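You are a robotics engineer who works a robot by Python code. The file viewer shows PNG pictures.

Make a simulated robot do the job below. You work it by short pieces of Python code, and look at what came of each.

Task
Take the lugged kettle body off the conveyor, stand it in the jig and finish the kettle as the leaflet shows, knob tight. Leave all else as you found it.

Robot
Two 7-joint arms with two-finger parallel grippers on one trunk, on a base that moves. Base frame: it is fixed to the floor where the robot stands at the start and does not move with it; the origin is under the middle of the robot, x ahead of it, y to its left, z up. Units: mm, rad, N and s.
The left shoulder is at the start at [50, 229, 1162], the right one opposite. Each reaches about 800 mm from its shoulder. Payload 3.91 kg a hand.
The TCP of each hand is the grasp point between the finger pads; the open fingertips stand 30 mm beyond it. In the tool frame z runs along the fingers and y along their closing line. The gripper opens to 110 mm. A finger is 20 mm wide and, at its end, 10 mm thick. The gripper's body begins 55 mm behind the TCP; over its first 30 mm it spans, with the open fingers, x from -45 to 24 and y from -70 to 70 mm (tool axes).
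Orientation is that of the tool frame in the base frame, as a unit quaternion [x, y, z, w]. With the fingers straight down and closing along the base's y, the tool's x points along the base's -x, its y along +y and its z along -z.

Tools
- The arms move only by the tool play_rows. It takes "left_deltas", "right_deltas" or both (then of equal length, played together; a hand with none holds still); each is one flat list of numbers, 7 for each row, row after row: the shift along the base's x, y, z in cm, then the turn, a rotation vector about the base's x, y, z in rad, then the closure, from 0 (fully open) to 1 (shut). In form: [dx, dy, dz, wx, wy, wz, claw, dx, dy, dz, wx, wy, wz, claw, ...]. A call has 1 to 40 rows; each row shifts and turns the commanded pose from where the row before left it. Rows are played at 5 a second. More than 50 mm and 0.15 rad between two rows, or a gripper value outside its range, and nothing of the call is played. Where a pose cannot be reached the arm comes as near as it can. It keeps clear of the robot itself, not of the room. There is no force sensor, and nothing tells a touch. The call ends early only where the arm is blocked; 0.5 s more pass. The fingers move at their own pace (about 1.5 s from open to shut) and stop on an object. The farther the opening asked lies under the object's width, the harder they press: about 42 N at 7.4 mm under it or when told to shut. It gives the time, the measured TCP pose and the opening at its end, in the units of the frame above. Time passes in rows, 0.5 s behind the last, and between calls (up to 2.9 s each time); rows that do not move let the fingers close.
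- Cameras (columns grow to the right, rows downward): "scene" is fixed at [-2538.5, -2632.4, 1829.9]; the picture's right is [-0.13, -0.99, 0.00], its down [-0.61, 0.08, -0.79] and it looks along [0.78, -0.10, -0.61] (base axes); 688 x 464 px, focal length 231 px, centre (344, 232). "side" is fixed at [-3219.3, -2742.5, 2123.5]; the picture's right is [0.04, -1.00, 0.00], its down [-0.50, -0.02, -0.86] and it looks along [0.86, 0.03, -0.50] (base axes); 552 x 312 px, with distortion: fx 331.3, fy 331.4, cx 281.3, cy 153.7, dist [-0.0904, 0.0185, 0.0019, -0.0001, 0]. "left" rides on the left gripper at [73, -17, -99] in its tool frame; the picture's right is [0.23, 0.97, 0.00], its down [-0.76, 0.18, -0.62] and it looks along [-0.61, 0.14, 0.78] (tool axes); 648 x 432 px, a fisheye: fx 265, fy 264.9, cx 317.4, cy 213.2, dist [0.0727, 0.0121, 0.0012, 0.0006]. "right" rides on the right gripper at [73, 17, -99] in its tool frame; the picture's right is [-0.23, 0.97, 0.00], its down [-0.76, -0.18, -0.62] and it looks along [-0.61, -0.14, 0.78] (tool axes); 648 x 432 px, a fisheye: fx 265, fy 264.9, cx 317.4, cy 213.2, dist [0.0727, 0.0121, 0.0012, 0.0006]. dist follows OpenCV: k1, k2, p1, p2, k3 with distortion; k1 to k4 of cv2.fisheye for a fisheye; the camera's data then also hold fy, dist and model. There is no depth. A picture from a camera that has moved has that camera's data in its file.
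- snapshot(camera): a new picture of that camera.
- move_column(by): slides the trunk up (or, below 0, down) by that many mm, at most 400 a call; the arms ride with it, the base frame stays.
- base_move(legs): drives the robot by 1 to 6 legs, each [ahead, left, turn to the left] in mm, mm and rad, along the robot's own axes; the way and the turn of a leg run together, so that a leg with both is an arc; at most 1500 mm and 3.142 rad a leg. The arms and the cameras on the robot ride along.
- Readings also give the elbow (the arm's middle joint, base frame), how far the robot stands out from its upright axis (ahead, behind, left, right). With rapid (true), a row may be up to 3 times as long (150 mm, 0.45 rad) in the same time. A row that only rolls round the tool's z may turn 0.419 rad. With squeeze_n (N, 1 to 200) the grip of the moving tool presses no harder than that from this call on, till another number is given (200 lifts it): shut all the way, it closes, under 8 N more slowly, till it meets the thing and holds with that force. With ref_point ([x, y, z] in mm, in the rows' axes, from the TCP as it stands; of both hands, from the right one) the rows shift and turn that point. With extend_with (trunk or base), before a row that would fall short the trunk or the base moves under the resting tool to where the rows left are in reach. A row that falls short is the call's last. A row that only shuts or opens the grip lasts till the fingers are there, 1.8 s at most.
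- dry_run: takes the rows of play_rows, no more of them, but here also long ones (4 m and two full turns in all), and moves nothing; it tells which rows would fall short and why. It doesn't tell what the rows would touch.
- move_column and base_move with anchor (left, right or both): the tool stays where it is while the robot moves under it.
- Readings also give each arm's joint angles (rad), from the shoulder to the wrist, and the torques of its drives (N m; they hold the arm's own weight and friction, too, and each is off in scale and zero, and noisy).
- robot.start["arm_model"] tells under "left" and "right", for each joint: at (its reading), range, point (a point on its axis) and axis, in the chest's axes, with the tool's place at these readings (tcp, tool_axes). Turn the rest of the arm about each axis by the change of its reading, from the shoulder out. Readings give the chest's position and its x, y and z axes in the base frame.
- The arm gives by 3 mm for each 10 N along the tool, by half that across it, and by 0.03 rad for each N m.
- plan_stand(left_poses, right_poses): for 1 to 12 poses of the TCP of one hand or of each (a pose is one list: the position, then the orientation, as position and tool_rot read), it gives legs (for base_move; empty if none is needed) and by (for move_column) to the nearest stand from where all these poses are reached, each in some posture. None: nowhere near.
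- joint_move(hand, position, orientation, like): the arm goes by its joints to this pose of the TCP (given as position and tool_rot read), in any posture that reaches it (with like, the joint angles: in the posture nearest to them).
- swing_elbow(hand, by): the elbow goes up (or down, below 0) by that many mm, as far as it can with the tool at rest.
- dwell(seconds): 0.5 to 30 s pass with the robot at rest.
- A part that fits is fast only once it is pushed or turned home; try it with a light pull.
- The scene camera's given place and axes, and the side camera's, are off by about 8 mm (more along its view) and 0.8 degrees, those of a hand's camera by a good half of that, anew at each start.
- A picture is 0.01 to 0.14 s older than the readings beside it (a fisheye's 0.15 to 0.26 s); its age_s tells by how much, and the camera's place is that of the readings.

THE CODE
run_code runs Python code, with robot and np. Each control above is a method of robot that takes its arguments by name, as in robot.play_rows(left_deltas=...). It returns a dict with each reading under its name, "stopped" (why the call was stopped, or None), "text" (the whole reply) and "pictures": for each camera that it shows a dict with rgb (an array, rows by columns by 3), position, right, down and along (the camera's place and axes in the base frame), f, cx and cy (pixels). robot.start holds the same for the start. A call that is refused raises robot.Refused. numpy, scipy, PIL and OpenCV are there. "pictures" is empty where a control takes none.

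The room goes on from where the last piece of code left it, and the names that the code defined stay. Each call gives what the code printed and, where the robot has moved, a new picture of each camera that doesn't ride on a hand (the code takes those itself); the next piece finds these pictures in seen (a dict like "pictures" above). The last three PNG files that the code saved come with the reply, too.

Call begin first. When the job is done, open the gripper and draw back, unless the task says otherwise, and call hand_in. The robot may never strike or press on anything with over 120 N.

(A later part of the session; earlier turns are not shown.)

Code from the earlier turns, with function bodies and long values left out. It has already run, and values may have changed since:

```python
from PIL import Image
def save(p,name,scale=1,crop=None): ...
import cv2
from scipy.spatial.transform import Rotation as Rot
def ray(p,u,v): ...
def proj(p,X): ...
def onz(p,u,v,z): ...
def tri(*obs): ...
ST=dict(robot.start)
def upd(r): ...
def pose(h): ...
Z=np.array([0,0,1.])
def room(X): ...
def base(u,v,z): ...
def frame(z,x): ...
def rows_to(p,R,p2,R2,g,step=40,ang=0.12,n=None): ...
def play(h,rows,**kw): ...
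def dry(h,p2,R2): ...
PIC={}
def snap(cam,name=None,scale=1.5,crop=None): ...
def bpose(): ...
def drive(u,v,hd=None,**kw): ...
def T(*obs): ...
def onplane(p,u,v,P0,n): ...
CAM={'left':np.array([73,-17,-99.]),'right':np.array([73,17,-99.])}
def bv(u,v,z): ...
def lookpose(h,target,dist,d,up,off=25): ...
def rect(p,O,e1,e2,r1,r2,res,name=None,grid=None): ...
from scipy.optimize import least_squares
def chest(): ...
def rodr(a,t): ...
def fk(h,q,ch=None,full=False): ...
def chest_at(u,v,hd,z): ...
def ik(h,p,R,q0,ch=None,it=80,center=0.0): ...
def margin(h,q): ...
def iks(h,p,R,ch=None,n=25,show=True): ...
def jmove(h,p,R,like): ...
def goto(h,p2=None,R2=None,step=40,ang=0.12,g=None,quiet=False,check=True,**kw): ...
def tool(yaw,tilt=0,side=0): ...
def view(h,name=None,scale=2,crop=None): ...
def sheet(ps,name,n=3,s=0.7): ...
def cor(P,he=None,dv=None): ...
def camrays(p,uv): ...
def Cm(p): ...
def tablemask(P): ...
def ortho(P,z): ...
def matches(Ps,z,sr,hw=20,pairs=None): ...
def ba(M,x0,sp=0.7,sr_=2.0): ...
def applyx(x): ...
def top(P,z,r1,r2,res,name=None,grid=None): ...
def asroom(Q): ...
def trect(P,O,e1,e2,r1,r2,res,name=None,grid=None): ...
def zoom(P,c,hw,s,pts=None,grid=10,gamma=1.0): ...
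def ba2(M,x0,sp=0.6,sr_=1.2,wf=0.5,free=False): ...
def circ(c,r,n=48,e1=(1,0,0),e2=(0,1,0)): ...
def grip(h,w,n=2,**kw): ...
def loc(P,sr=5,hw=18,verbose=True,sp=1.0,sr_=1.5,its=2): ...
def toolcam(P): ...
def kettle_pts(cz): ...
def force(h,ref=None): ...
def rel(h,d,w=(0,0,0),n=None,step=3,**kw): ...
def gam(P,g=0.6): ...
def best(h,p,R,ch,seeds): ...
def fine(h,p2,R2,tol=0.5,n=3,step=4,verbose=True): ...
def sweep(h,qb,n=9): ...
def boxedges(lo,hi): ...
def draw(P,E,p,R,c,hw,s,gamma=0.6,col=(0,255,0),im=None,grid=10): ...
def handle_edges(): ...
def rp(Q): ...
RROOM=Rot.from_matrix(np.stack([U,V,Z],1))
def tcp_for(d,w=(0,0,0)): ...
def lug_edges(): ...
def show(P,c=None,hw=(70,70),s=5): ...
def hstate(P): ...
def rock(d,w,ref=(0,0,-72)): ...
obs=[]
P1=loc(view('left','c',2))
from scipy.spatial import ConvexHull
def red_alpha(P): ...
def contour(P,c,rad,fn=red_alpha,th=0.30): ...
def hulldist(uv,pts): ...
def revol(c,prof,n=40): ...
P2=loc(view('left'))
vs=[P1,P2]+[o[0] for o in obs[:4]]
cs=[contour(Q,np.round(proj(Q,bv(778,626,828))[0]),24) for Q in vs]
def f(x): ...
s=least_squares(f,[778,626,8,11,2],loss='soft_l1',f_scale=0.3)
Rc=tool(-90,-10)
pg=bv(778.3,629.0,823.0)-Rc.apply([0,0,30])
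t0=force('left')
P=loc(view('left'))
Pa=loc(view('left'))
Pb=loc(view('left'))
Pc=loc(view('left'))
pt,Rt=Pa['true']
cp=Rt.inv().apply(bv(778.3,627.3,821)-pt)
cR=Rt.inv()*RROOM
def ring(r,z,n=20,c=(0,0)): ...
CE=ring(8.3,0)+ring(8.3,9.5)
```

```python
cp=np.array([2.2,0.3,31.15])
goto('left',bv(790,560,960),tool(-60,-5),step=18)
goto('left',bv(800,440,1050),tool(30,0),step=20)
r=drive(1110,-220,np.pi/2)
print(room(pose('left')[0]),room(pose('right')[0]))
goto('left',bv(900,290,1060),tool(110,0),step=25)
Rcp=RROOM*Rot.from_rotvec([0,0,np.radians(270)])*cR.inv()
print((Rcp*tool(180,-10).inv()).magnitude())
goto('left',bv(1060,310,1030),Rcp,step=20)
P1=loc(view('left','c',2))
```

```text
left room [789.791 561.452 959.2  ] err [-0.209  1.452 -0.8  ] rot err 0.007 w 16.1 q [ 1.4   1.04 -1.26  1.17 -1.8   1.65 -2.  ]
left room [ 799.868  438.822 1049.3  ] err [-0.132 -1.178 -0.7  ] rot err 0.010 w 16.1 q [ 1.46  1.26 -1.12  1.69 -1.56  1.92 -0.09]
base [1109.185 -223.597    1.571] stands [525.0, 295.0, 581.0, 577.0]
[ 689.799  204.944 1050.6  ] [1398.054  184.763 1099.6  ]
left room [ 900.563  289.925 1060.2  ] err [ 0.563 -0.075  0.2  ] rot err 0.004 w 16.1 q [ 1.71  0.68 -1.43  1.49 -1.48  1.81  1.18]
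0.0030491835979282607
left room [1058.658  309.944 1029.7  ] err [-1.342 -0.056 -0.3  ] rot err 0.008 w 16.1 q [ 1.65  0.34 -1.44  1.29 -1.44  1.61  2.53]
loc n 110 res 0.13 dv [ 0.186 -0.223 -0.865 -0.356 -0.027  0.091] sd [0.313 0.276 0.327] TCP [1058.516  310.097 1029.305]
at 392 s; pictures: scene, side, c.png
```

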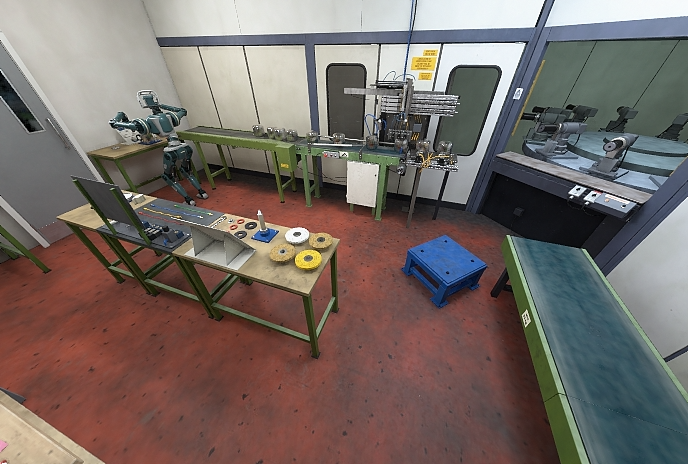

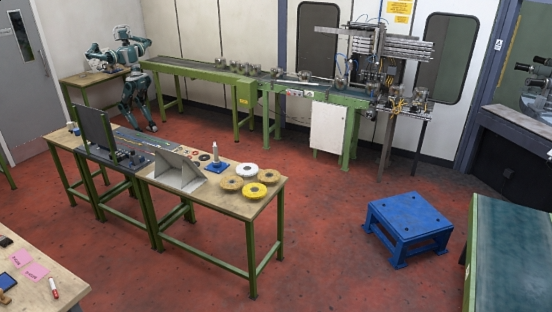

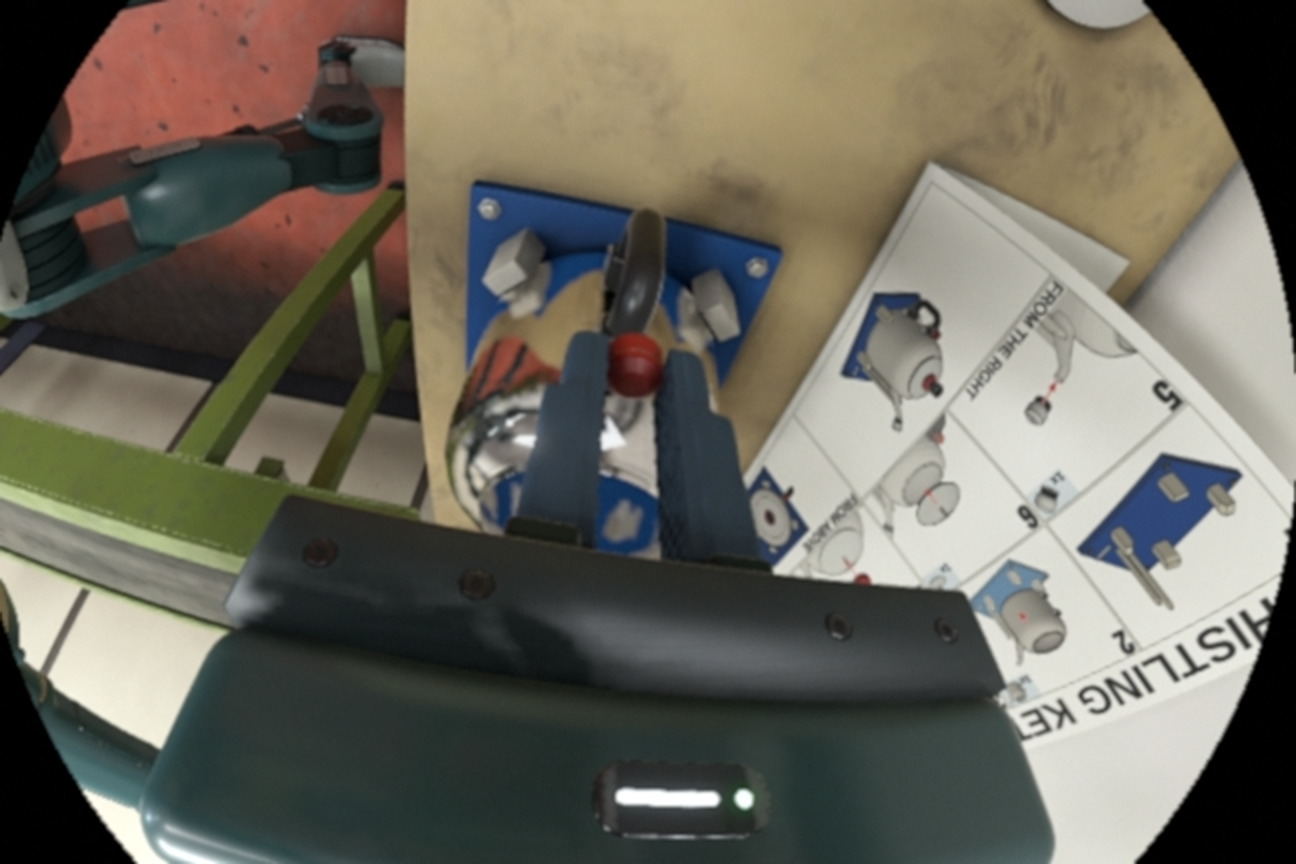

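```python
STUD=np.array([1099.6,310.8,960.])
def cap_tcp(d): return bv(*(STUD+d))-Rcp.apply(cp)
goto('left',cap_tcp([0,0,40]),Rcp,step=10);P1=loc(view('left'))
goto('left',cap_tcp([0,0,16]),Rcp,step=6);P2=loc(view('left'))
def showstud(Q,hw=18,s=9.5):
    c=np.round(proj(Q,bv(*STUD))[0])
    return [zoom(Q,c,hw,s,None,5,0.55),draw(Q,ring(2.9,0,12)+ring(2.9,-7,12)+boxedges((-7.3,-9.3,-7.01),(11.2,9.3,-7)),bv(*STUD),RROOM,c,hw,s,0.55,grid=5)]
ims=[showstud(Q) for Q in(P1,P2,PIC['hdone'],PIC['hdone2'])]
sheet([i[0] for i in ims]+[i[1] for i in ims],'sh',4,1)
```

```text
left room [1098.909  310.205 1031.   ] err [ 2.52  -0.374 -0.063] rot err 0.005 w 16.1 q [ 1.66  0.23 -1.44  1.21 -1.44  1.6   2.57]
loc n 51 res 0.15 dv [-1.076  0.688 -1.257  0.005  0.455 -0.962] sd [0.349 0.32  0.445] TCP [1097.307  310.069 1030.846]
left room [1096.051  311.024 1006.2  ] err [-0.338  0.444 -0.863] rot err 0.005 w 16.1 q [ 1.62  0.25 -1.46  1.24 -1.47  1.56  2.57]
loc n 48 res 0.12 dv [-0.508 -0.338 -0.29  -0.03   0.209 -0.468] sd [0.317 0.291 0.413] TCP [1095.072  310.955 1006.282]
at 396 s; pictures: scene, side, sh.png
```

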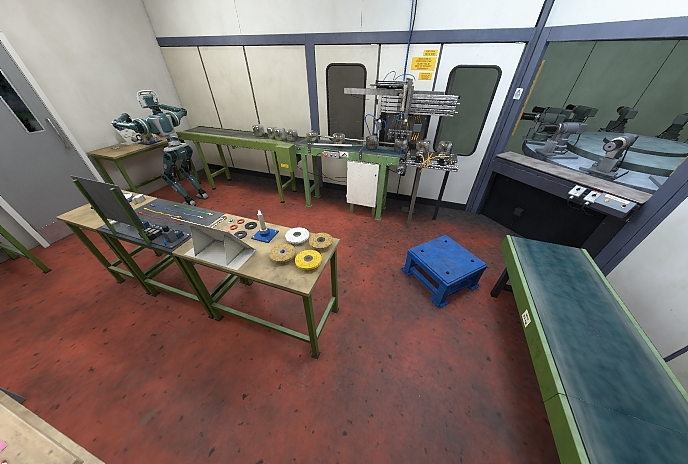

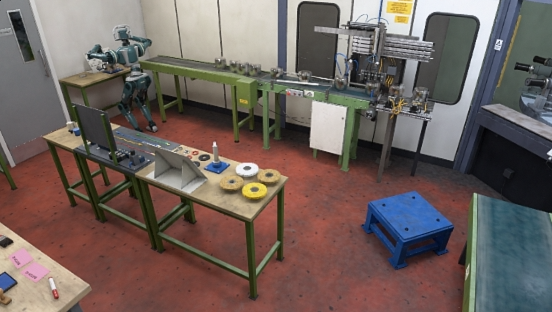

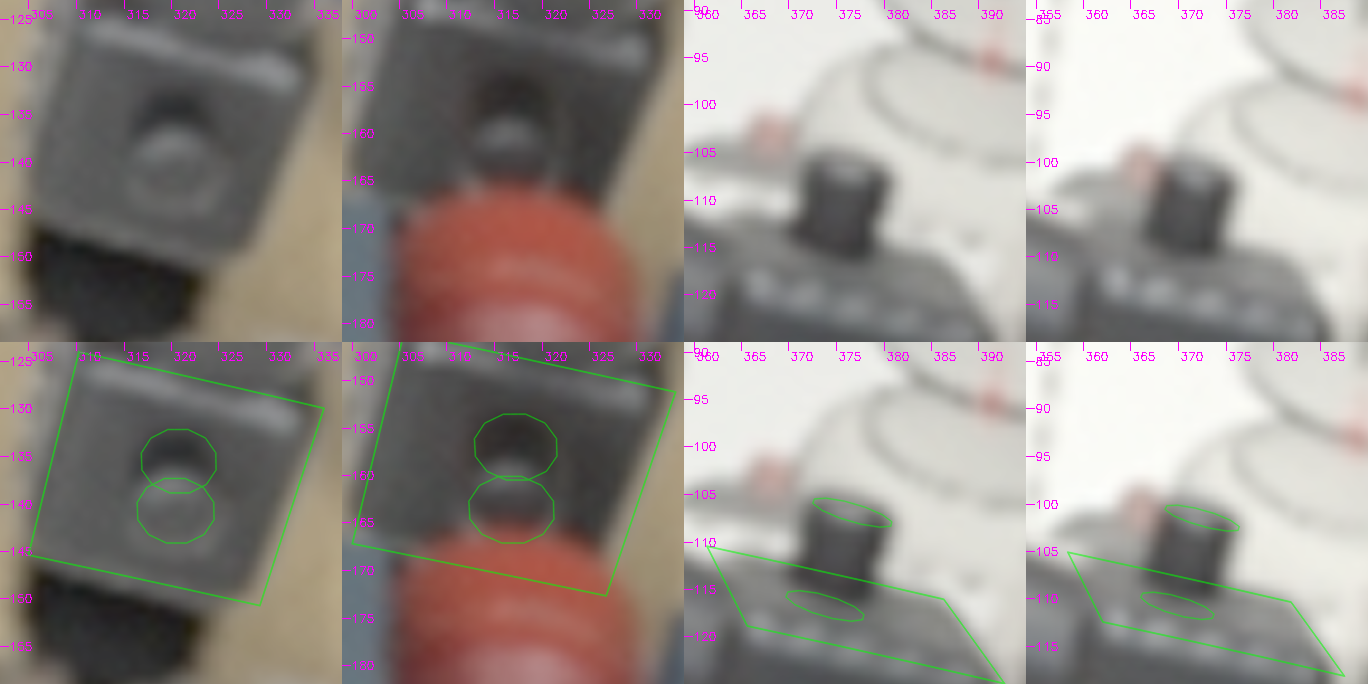

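```python
STUD=np.array([1099.7,310.7,960.3])
def cstate(P):
    pt,Rt=P['true'];d=room(pt+Rt.apply(cp))-STUD;print('cap',d,'w',room((Rt*Rcp.inv()).as_rotvec())*1000);return d
d=cstate(P2)
rel('left',(-d[0],-d[1],6-d[2]));P=loc(view('left'),verbose=False);d=cstate(P)
rel('left',(-d[0]*.7,-d[1]*.7,2.5-d[2]));P=loc(view('left'),verbose=False);d=cstate(P)
if np.hypot(d[0],d[1])>0.5: rel('left',(-d[0]*.7,-d[1]*.7,1.2-d[2]));P=loc(view('left'),verbose=False);d=cstate(P)
t0=force('left');ims=[zoom(P,(316,172),30,7,None,5,0.55)]
for k in range(10):
    rel('left',(0,0,-1.3));F=force('left',t0);print(room(pose('left')[0]),F)
    if F[2]>4:break
P=loc(view('left'),verbose=False);d=cstate(P);ims.append(zoom(P,(316,172),30,7,None,5,0.55))
sheet(ims,'sh',2,1)
```

```text
cap [-1.238  0.467 14.938] w [-0.58  -5.769  2.733]
cap [-0.162  0.396  5.811] w [-0.858 -6.606  2.77 ]
cap [ 0.229 -0.304  3.015] w [-0.573 -4.538  2.862]
[1098.779  311.145  994.8  ] [1.2 0.9 0.3]
[1096.494  310.127  992.   ] [0.9 1.1 1. ]
[1097.166  310.571  991.5  ] [1.2 1.8 1.2]
[1096.941  310.125  991.5  ] [0.8 2.2 1.4]
[1098.367  309.045  989.2  ] [0.4 1.5 0.9]
[1097.292  308.737  988.5  ] [0.7 1.  1.3]
[1096.939  309.678  987.1  ] [0.9 1.  0.6]
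[1097.795  311.105  986.   ] [ 0.5 -0.3  2.8]
[1097.839  311.015  986.   ] [0.4 1.  8.1]
cap [ 0.005 -0.073 -5.916] w [ 1.521 -5.581  2.47 ]
at 404 s; pictures: scene, side, sh.png
```

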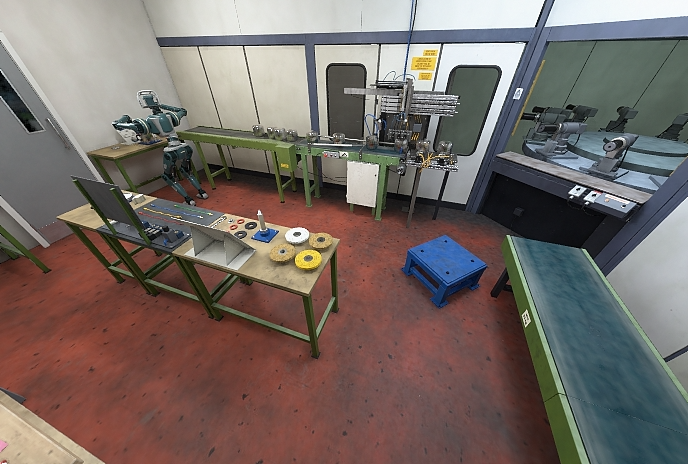

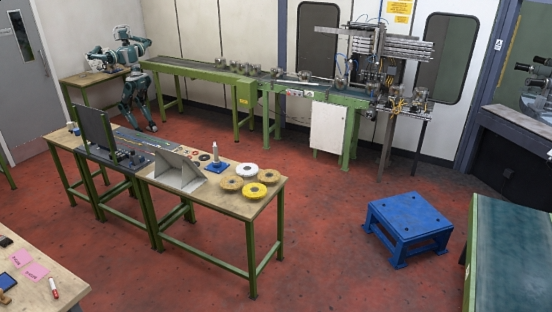

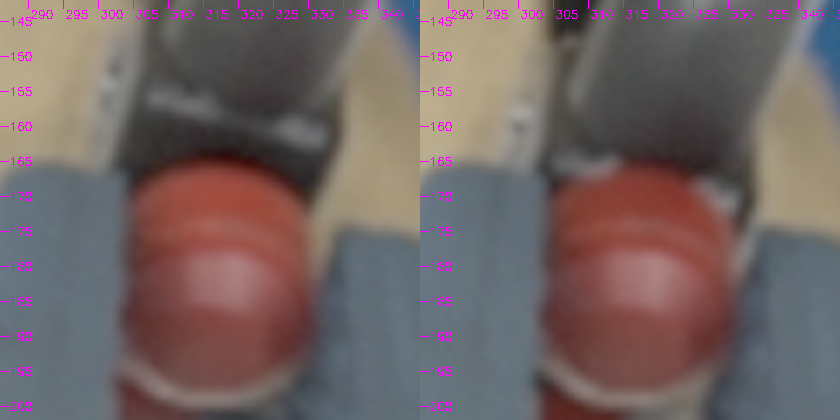

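```python
ims=[]
for dz in(-1.2,-1.0,4.5,2,1.5):
    rel('left',(0,0,dz),step=1.5);F=force('left',t0);P=loc(view('left'),verbose=False);print('F',F,end=' ');cstate(P);ims.append(zoom(P,(316,165),36,6,None,5,0.55))
sheet(ims,'sh',3,1)
```

```text
F [ 0.3  0.6 10.5] cap [ 0.005 -0.031 -5.996] w [ 2.312 -6.004  2.844]
F [ 0.2  0.6 11.9] cap [-0.264 -0.133 -6.118] w [ 2.038 -5.833  2.95 ]
F [1.6 2.5 2.4] cap [ 0.11  -0.381 -5.758] w [ 0.472 -4.21   2.098]
F [ 0.5  0.5 -1.8] cap [ 0.127 -0.402 -5.795] w [-0.152 -4.336  2.623]
F [ 1.9  0.6 -5.6] cap [ 0.912 -0.197 -4.185] w [-0.75  -4.758  1.915]
at 409 s; pictures: scene, side, sh.png
```

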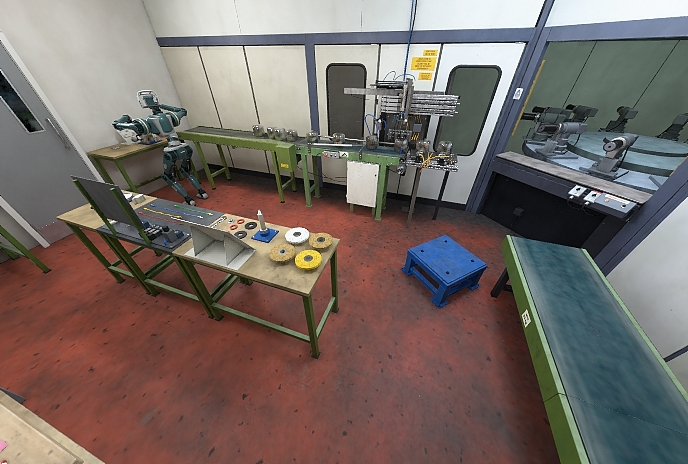

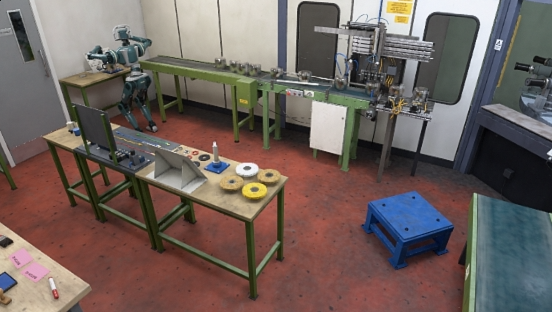

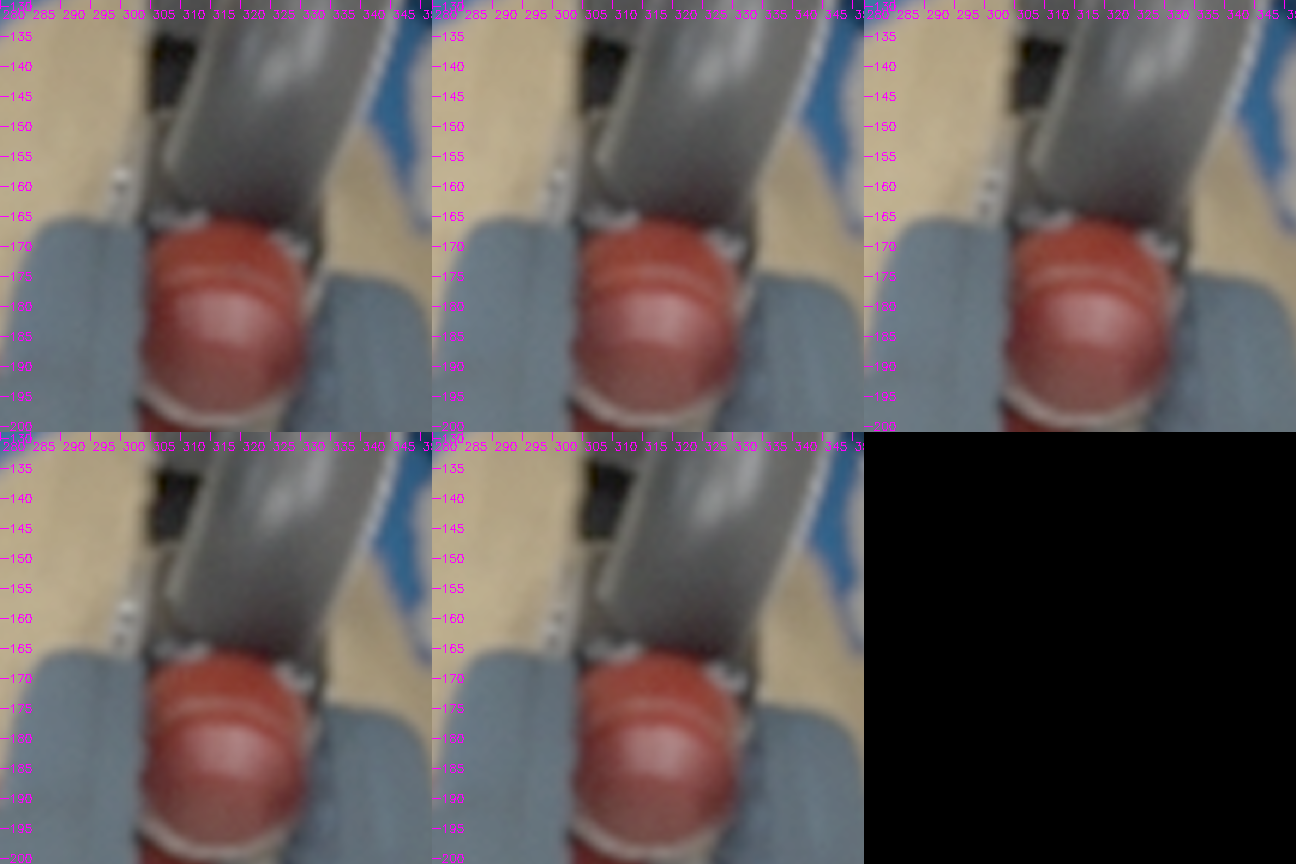

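```python
rel('left',(-0.5,0,-3),step=1.5);print(force('left',t0))
grip('left',40,1,squeeze_n=200)
rel('left',(-8,0,45),step=8)
P=loc(view('left'));PIC['capdone']=P
goto('left',bv(900,280,1060),tool(110,0),step=25)
grip('right',50,1)
WV=[]
for p,R in [((1590,300,930),tool(60,10)),((1610,325,905),tool(-20,-5)),((1600,335,900),tool(160,-5))]:
    try:
        goto('right',bv(p[0],p[1],1000),R,step=25);goto('right',bv(*p),R,step=15);WV.append(loc(view('right')))
    except RuntimeError as e: print(p,e)
sheet([zoom(Q,np.round(proj(Q,bv(1612,335,835))[0]),38,6) for Q in WV],'sh',3,1)
Image.fromarray(zoom(P,(320,150),(80,60),5,gamma=0.7)).save('c.png')
```

```text
[ 3.2  1.3 -1.5]
left width 39.6
loc n 65 res 0.11 dv [-0.471  0.038 -0.605 -0.189  0.261 -0.157] sd [0.337 0.305 0.409] TCP [1088.051  310.11  1030.123]
left room [ 898.864  280.273 1060.2  ] err [-1.136  0.273  0.2  ] rot err 0.006 w 39.6 q [ 1.7   0.71 -1.4   1.54 -1.48  1.82  1.2 ]
right width 49.6
right room [1591.744  300.681  999.8  ] err [ 1.744  0.681 -0.2  ] rot err 0.002 w 49.6 q [ 1.54  1.13 -1.38  1.33 -1.74  1.6   0.71]
right room [1587.887  298.328  930.4  ] err [-2.113 -1.672  0.4  ] rot err 0.002 w 49.6 q [ 1.43  1.15 -1.42  1.36 -1.75  1.45  0.74]
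loc n 173 res 0.12 dv [-0.425  1.481  0.172  0.334 -2.12  -0.308] sd [0.156 0.14  0.206] TCP [1587.108  298.816  930.088]
right room [1610.954  325.233  999.2  ] err [ 0.954  0.233 -0.8  ] rot err 0.004 w 49.6 q [ 1.56  0.93 -1.3   0.85 -1.66  1.74  1.83]
right room [1609.887  326.491  904.4  ] err [-0.113  1.491 -0.6  ] rot err 0.006 w 49.6 q [ 1.37  0.94 -1.31  0.87 -1.64  1.55  1.83]
loc n 109 res 0.15 dv [-0.721  0.332 -0.082  0.148  0.596  1.66 ] sd [0.147 0.147 0.156] TCP [1608.836  325.728  905.803]
right room [1600.752  333.688 1000.6  ] err [ 0.752 -1.312  0.6  ] rot err 0.006 w 49.6 q [ 1.63  0.87 -1.46  0.87 -1.73  1.74 -1.24]
right room [1598.744  334.592  899.2  ] err [-1.256 -0.408 -0.8  ] rot err 0.005 w 49.6 q [ 1.43  0.87 -1.47  0.87 -1.72  1.54 -1.22]
loc n 105 res 0.14 dv [-1.713 -0.651  0.455 -0.215  0.554  0.365] sd [0.123 0.122 0.125] TCP [1599.101  333.779  898.875]
at 435 s; pictures: scene, side, sh.png, c.png
```

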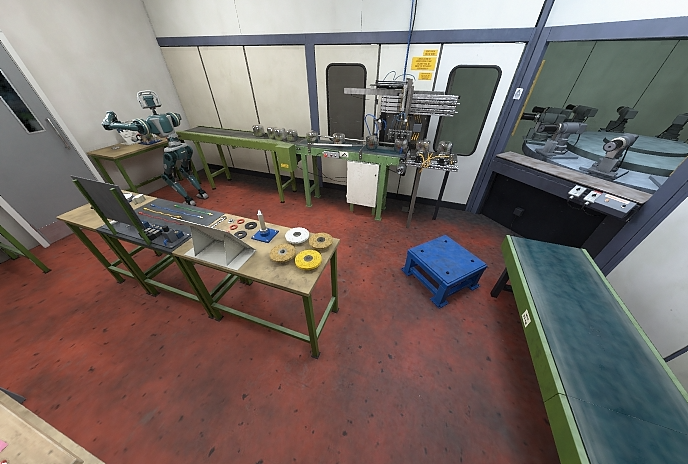

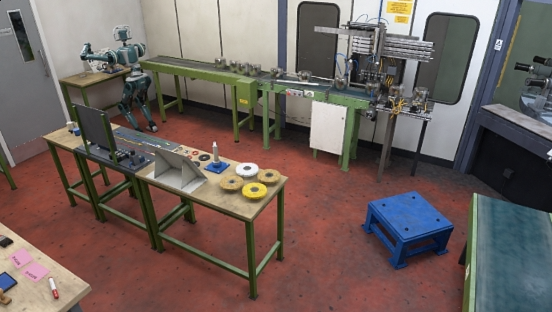

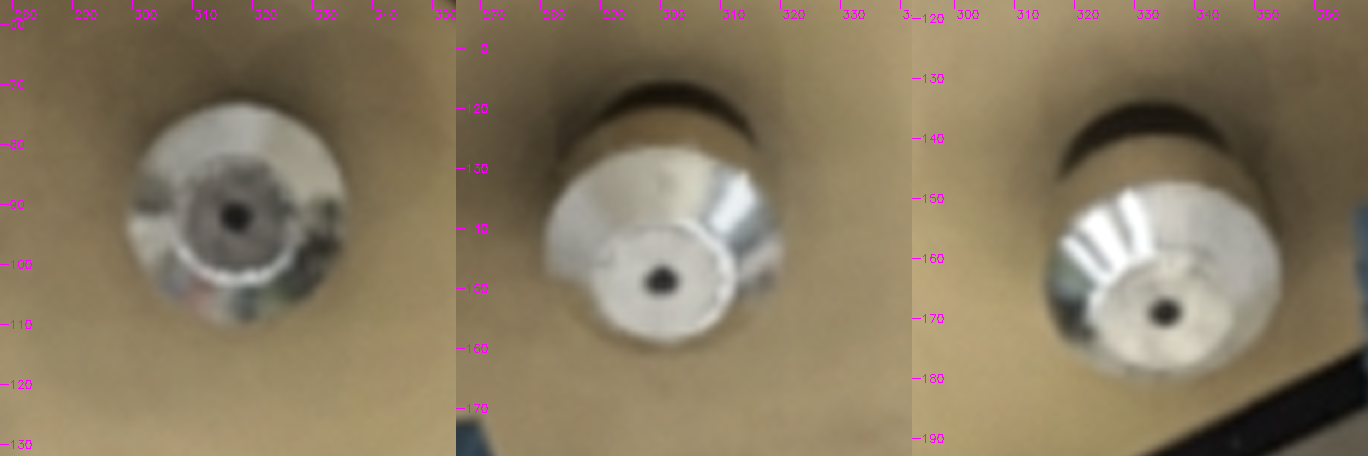

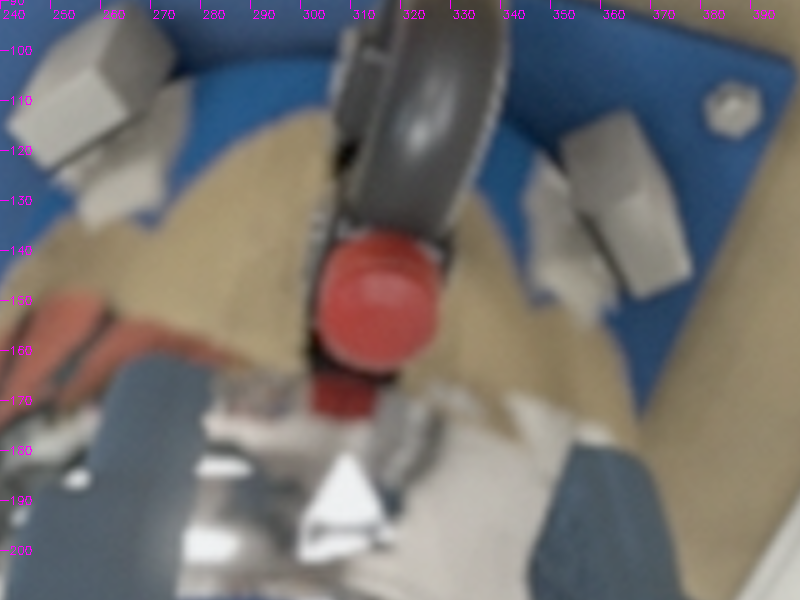

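```python
WT,e=T((WV[0],317,92),(WV[1],300.2,148.7),(WV[2],335.2,169));print(WT,e)
prof=[(0,10),(10,10),(10,12.5),(22,12.5),(WT[2]-821,7)]
sheet([zoom(Q,np.round(proj(Q,bv(1612,335,835))[0]),38,6,proj(Q,revol((WT[0],WT[1],821),prof,24))) for Q in WV],'sh',3,1)
goto('right',bv(1600,335,1000),tool(160,-5),step=20)
goto('right',bv(1400,280,1060),tool(90,10),step=25)
SV=[]
p,R=lookpose('right',(1325,309,978),165,(0,0.05,-1),(0,1,0),20);print(room(p),room(p+R.apply([0,0,30])))
p=p+max(0,1005-(p+R.apply([0,0,30]))[2])*Z
goto('right',p,R,step=15);SV.append(loc(view('right')))
p,R=lookpose('right',(1320,309,978),180,(-0.1,0.9,-0.42),(0,0,1),15);print(room(p),room(p+R.apply([0,0,30])),dry('right',p+bv(0,0,80),R))
o=iks('right',p,R,n=12)
top(SV[0],978,(1250,1350),(280,340),10,'c',5)
```

```text
[1614.284  335.827  848.779] [0.1, 0.1, 0.0]
right room [1601.881  336.143  999.1  ] err [ 1.881  1.143 -0.9  ] rot err 0.005 w 49.6 q [ 1.62  0.86 -1.44  0.84 -1.74  1.74 -1.25]
right room [1401.21   277.233 1060.   ] err [ 1.21  -2.767  0.   ] rot err 0.006 w 49.6 q [ 1.68  0.95 -1.35  1.67 -1.59  1.75  0.71]
[1308.     271.959 1023.21 ] [1308.     283.614  995.566]
right room [1305.8    273.247 1032.6  ] err [-2.2    1.289 -0.043] rot err 0.006 w 49.6 q [ 1.62  0.84 -1.37  1.92 -1.81  1.59  1.06]
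loc n 237 res 0.09 dv [ 0.133 -1.067 -1.028  0.291  0.213 -0.12 ] sd [0.254 0.317 0.373] TCP [1305.837  273.31  1032.623]
[1311.75   229.313  964.829] [1308.486  258.687  959.68 ] right hand would fall short: row 1 (row 1: joint 4, 5 at its end (1 is at the shoulder); short by 8.0 mm and 0.175 rad; the last pose is in reach with the trunk moved by 50.0 mm; with extend_with the robot looks for a place from which the rows are in reach)
[ 0.72  1.12 -1.23  2.42 -0.39 -1.14 -1.61] margin 0.09 elbow [1611.  -68. 1019.]
[ 0.39  1.04 -0.87  2.42  2.78  1.07  1.34] margin 0.08 elbow [1598.  -95.  974.]
at 441 s; pictures: scene, side, sh.png, c.png
```

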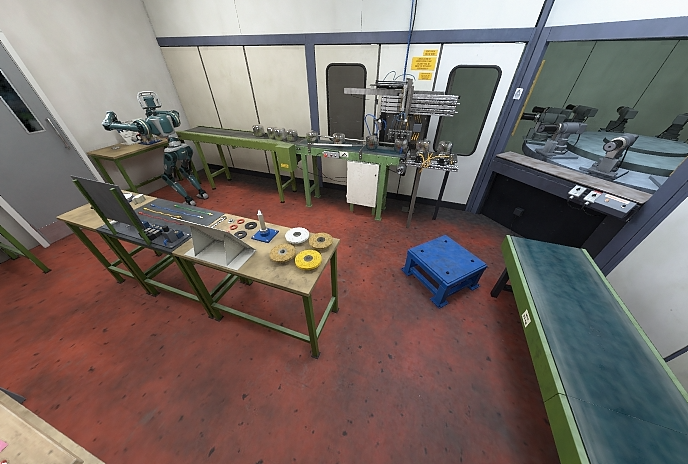

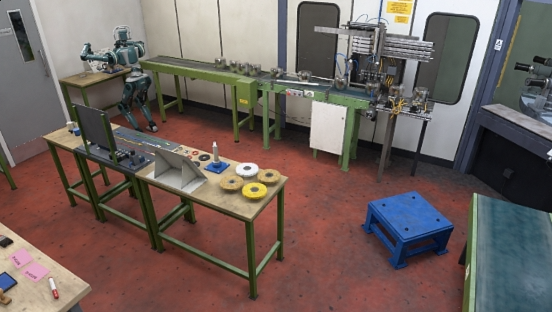

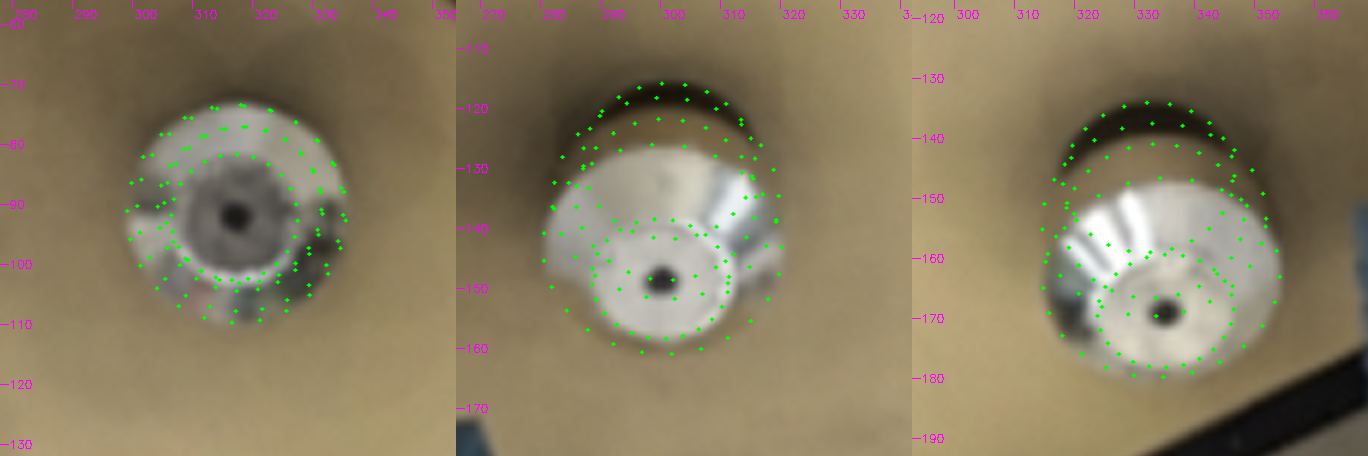

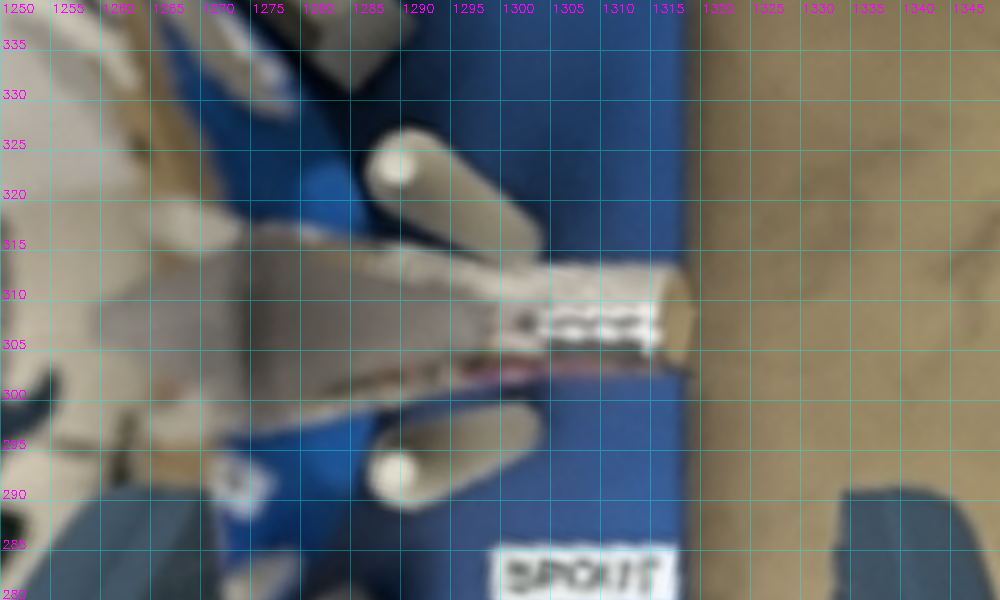

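```python
for d in[(-0.3,0.8,-0.5),(-0.2,0.75,-0.62),(-0.45,0.8,-0.4),(0,0.7,-0.7)]:
    p,R=lookpose('right',(1315,308,977),170,d,(0,0,1),15);print(d,room(p),room(p+R.apply([0,0,30])),dry('right',p,R));o=iks('right',p,R,n=8)
a=np.radians(22);ax=np.array([np.cos(a),0,np.sin(a)])
for xd in[(0,0,1),(0,-1,0),(0,-1,1),(0,1,0)]:
    R=frame(bv(*-ax),bv(*xd));print('insert',xd);o=iks('right',bv(*(np.array([1318,308,978])+40*ax)),R,n=10)
```

```text
(-0.3, 0.8, -0.5) [1323.856  235.968  966.278] [1313.698  263.057  958.344] every row is in reach
[ 0.92  1.33 -1.34  2.37 -0.18 -0.69 -1.63] margin 0.14 elbow [1636.  -96. 1075.]
[-0.92  2.17  0.3   2.37 -0.52 -0.91 -0.84] margin 0.14 elbow [1592.  -19. 1221.]
(-0.2, 0.75, -0.62) [1316.962  234.665  976.551] [1309.879  261.225  964.532] every row is in reach
[ 1.    1.25 -1.28  2.42  0.18 -0.94 -1.84] margin 0.09 elbow [1628.  -73. 1070.]
[-0.86  2.21  0.41  2.42 -0.1  -0.91 -1.04] margin 0.09 elbow [1584.  -16. 1238.]
[ 0.11 -0.1   0.14  2.42  0.31 -1.43  2.83] margin 0.09 elbow [1311. -120.  823.]
(-0.45, 0.8, -0.4) [1333.91   239.707  958.012] [1319.365  265.564  953.554] every row is in reach
[-0.12  0.42  0.13  2.25 -2.17  0.76 -0.39] margin 0.26 elbow [1469. -186.  845.]
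[ 0.87  1.39 -1.37  2.25  2.42  0.42  1.97] margin 0.26 elbow [1640. -112. 1081.]
[-0.05  0.11  0.28  2.25  0.98 -1.03  2.51] margin 0.26 elbow [1378. -169.  819.]
(0, 0.7, -0.7) [1298.     237.028  984.488] [1298.     263.009  969.488] every row is in reach
[-0.96  2.39  0.69  2.42  0.39 -1.21 -1.07] margin 0.10 elbow [1542.   28. 1250.]
[ 1.38  1.01 -1.58  2.42 -2.81  1.42  1.52] margin 0.06 elbow [1591.    6. 1093.]
insert (0, 0, 1)
[ 1.27  0.97 -1.29  1.23 -0.56  1.34 -1.5 ] margin 0.67 elbow [1583.   12. 1075.]
[-1.08  2.48  0.31  1.23 -2.6  -1.33  0.99] margin 0.07 elbow [1524.   56. 1228.]
insert (0, -1, 0)
[ 0.91  0.79 -0.58  1.23  2.14 -1.55  0.28] margin 0.46 elbow [1552.   15. 1002.]
[ 0.89  0.77 -0.53  1.23 -1.04  1.57 -2.85] margin 0.15 elbow [1548.   16.  996.]
[1.95 0.03 2.49 1.23 1.5  1.89 2.22] margin 0.07 elbow [1361.  121. 1227.]
[ 1.71  0.94 -2.03  1.23 -0.11  1.25  2.95] margin 0.06 elbow [1580.   23. 1147.]
insert (0, -1, 1)
[ 1.09  0.92 -0.97  1.23 -0.74  1.41 -2.23] margin 0.60 elbow [1575.   11. 1044.]
[-1.08  2.48  0.31  1.23 -2.61 -1.33  0.16] margin 0.07 elbow [1524.   56. 1228.]
insert (0, 1, 0)
[ 1.21  0.96 -1.2   1.23 -0.61  1.36  0.09] margin 0.65 elbow [1582.   12. 1067.]
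[ 0.84  0.7  -0.37  1.23  1.98 -1.65 -2.81] margin 0.19 elbow [1532.   20.  979.]
[ 1.94  0.02  2.47  1.23 -1.61 -1.91  2.22] margin 0.09 elbow [1357.  122. 1224.]
[ 1.95  0.03  2.5   1.23  1.5   1.89 -0.92] margin 0.07 elbow [1362.  120. 1227.]
[ 1.96  0.8  -2.54  1.23  0.26  1.27 -0.42] margin 0.03 elbow [1554.   40. 1198.]
at 441 s; pictures: scene, side
```

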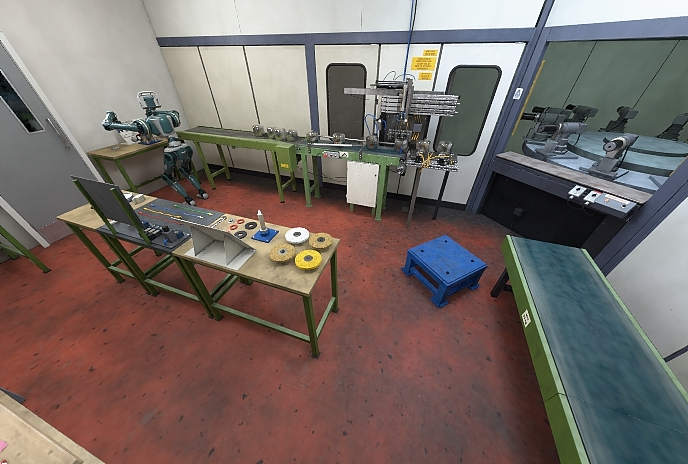

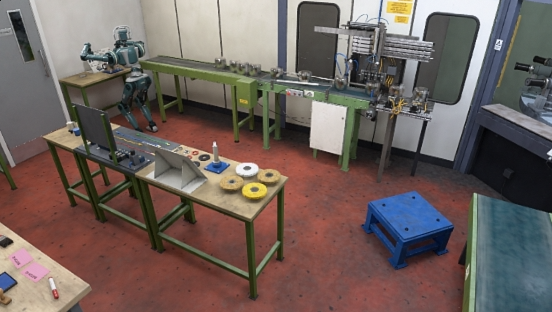

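```python
def campose(h,R,target,dist,off,lat=0):
    d=R.apply([-np.sin(np.radians(off)),np.sin(np.radians(lat)),np.cos(np.radians(off))]);d/=np.linalg.norm(d)
    return bv(*target)-dist*d-R.apply(CAM[h]),room(d)
goto('right',bv(1400,270,1060),tool(130,20),step=20)
Ri=frame(bv(*-ax),Z)
goto('right',bv(1420,300,1020),Ri,step=15,ang=0.08)
R=frame(bv(-0.75,0.55,-0.3),bv(-0.3,-0.7,0.6));p,d=campose('right',R,(1312,308,976),175,24);print(room(p),room(p+R.apply([0,0,30])),d,dry('right',p,R));o=iks('right',p,R,n=8)
goto('right',p,R,step=12,ang=0.06);SV.append(loc(view('right','c',2)))
rect(SV[-1],(0,308.2,0),(1,0,0),(0,0,1),(1265,1340),(940,1000),14,'sh',5)
```

```text
right room [1400.91   270.392 1059.   ] err [ 0.91   0.392 -1.   ] rot err 0.006 w 49.6 q [ 1.59  1.09 -1.25  1.75 -1.49  1.55 -0.02]
right room [1418.444  299.917 1020.1  ] err [-1.556 -0.083  0.1  ] rot err 0.012 w 49.6 q [ 1.17  1.   -1.01  1.13 -0.68  1.55 -1.47]
[1357.55   264.376  980.43 ] [1334.526  281.26   971.221] [-0.446  0.741 -0.502] every row is in reach
[ 0.36  1.24 -0.47  1.94 -1.    0.55 -1.92] margin 0.58 elbow [1630. -115. 1037.]
[ 0.17  0.9  -0.04  1.94  1.74 -0.9   1.43] margin 0.58 elbow [1581. -117.  944.]
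right room [1358.31   264.954  980.2  ] err [ 0.76   0.579 -0.23 ] rot err 0.009 w 49.6 q [ 0.68  1.35 -0.87  1.93 -0.76  0.46 -2.08]
loc: few matches 1
at 450 s; pictures: scene, side, c.png, sh.png
```

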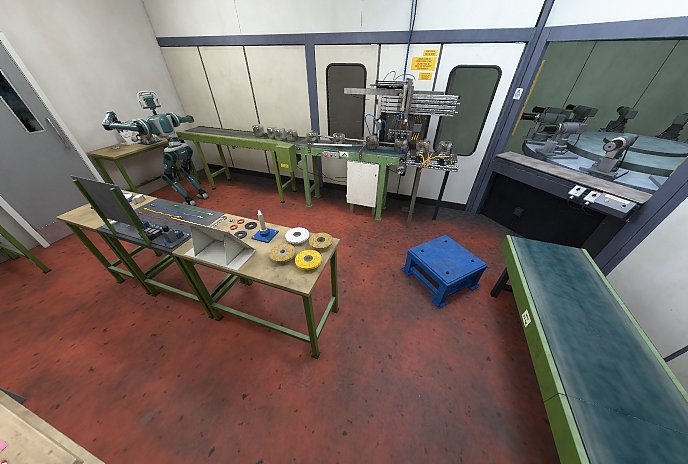

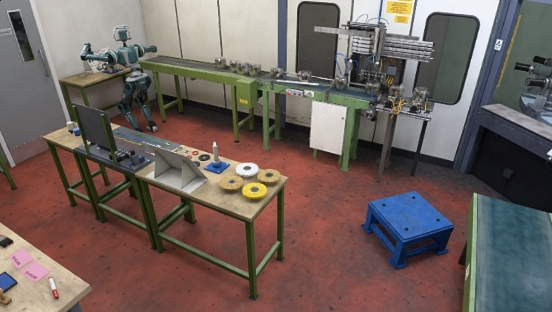

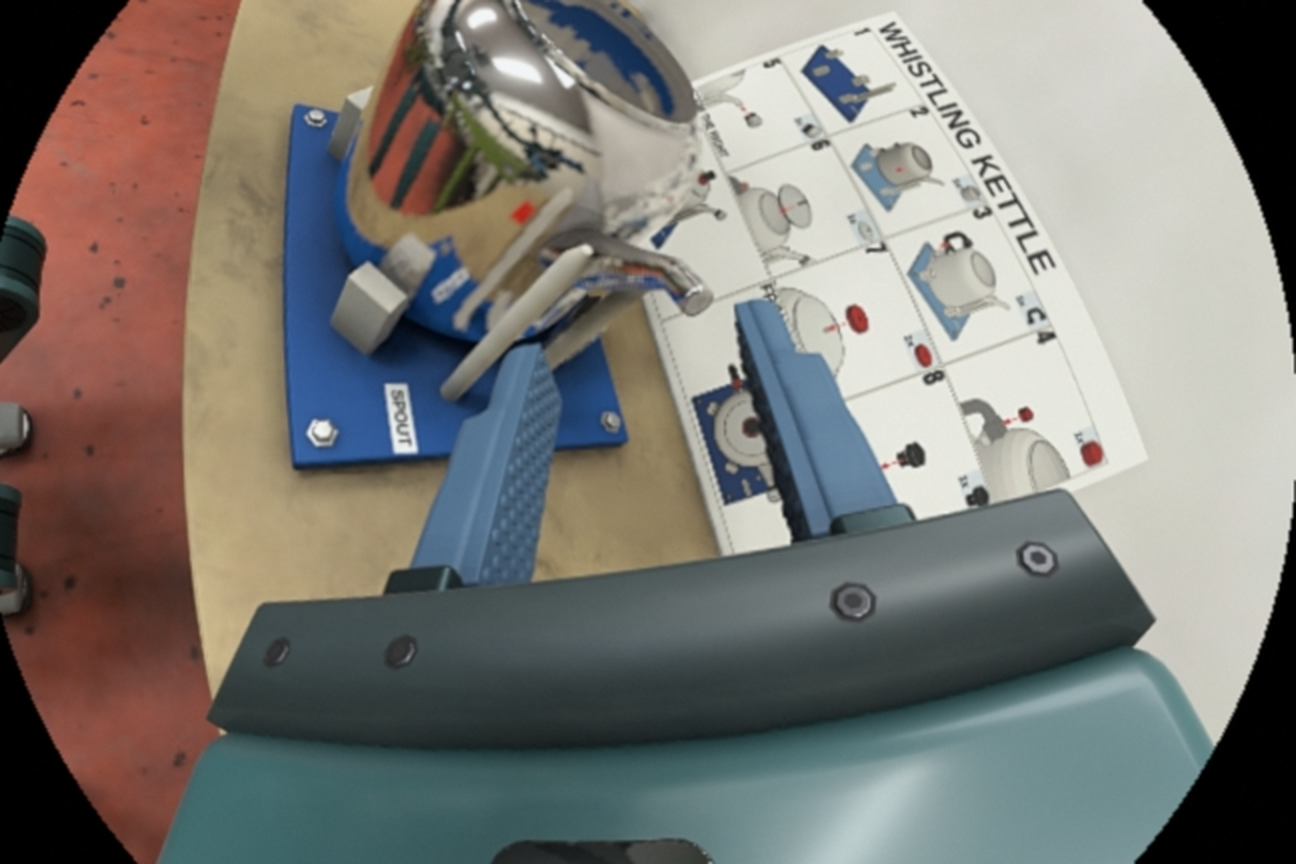

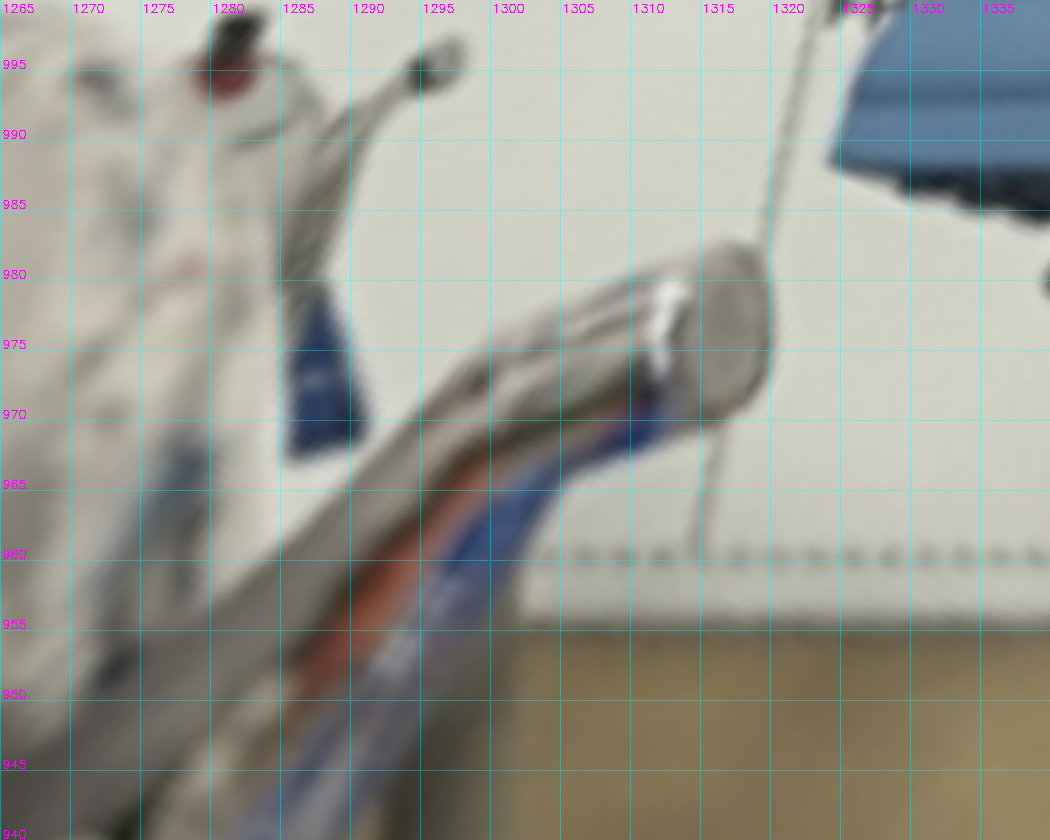

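```python
goto('right',bv(1420,300,1020),Ri,step=15,ang=0.08);SV.append(loc(view('right')))
Rw=tool(165,0)
goto('right',bv(1600,330,960),Rw,step=20,ang=0.08)
grip('right',40,1)
goto('right',bv(1614.3,335.8,890),Rw,step=12)
P=fine('right',bv(1614.3,335.8,884),Rw,n=2,tol=0.7)
c=proj(P,bv(*WT))[0];print(c)
Image.fromarray(zoom(P,np.round(c),38,6,proj(P,revol((WT[0],WT[1],821),prof,24)))).save('sh.png');save(SV[-1],'c.png',2)
```

```text
right room [1419.833  300.492 1020.7  ] err [-0.167  0.492  0.7  ] rot err 0.004 w 49.6 q [ 1.19  1.   -1.03  1.12 -0.66  1.56 -1.46]
loc n 26 res 0.17 dv [-0.907 -0.675 -0.712 -0.185  0.242  1.926] sd [0.409 0.351 0.424] TCP [1418.692  300.761 1020.937]
right room [1600.066  330.337  958.5  ] err [ 0.066  0.337 -1.5  ] rot err 0.003 w 49.6 q [ 1.52  0.92 -1.41  0.91 -1.67  1.65 -1.33]
right width 39.5
right room [1615.694  334.827  890.7  ] err [ 1.394 -0.973  0.7  ] rot err 0.006 w 39.5 q [ 1.4   0.88 -1.42  0.78 -1.66  1.51 -1.42]
  fine [1614.661  333.924  891.187] d [-0.361  1.876 -7.187] w [-1.99  -1.341 -5.704] dv [-0.2 -0.8  0.4  0.6 -0.1  0.1]
  fine [1613.812  336.373  883.072] d [ 0.488 -0.573  0.928] w [5.39  0.926 3.878] dv [-0.7 -0.3  0.1  0.1  0.3  1.5]
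  fine [1613.641  336.157  884.217] d [ 0.659 -0.357 -0.217] w [-3.039 -0.223 -5.192] dv [-1.   0.1 -0.4 -0.3  1.1  1.2]
[320.437 172.314]
at 462 s; pictures: scene, side, sh.png, c.png
```

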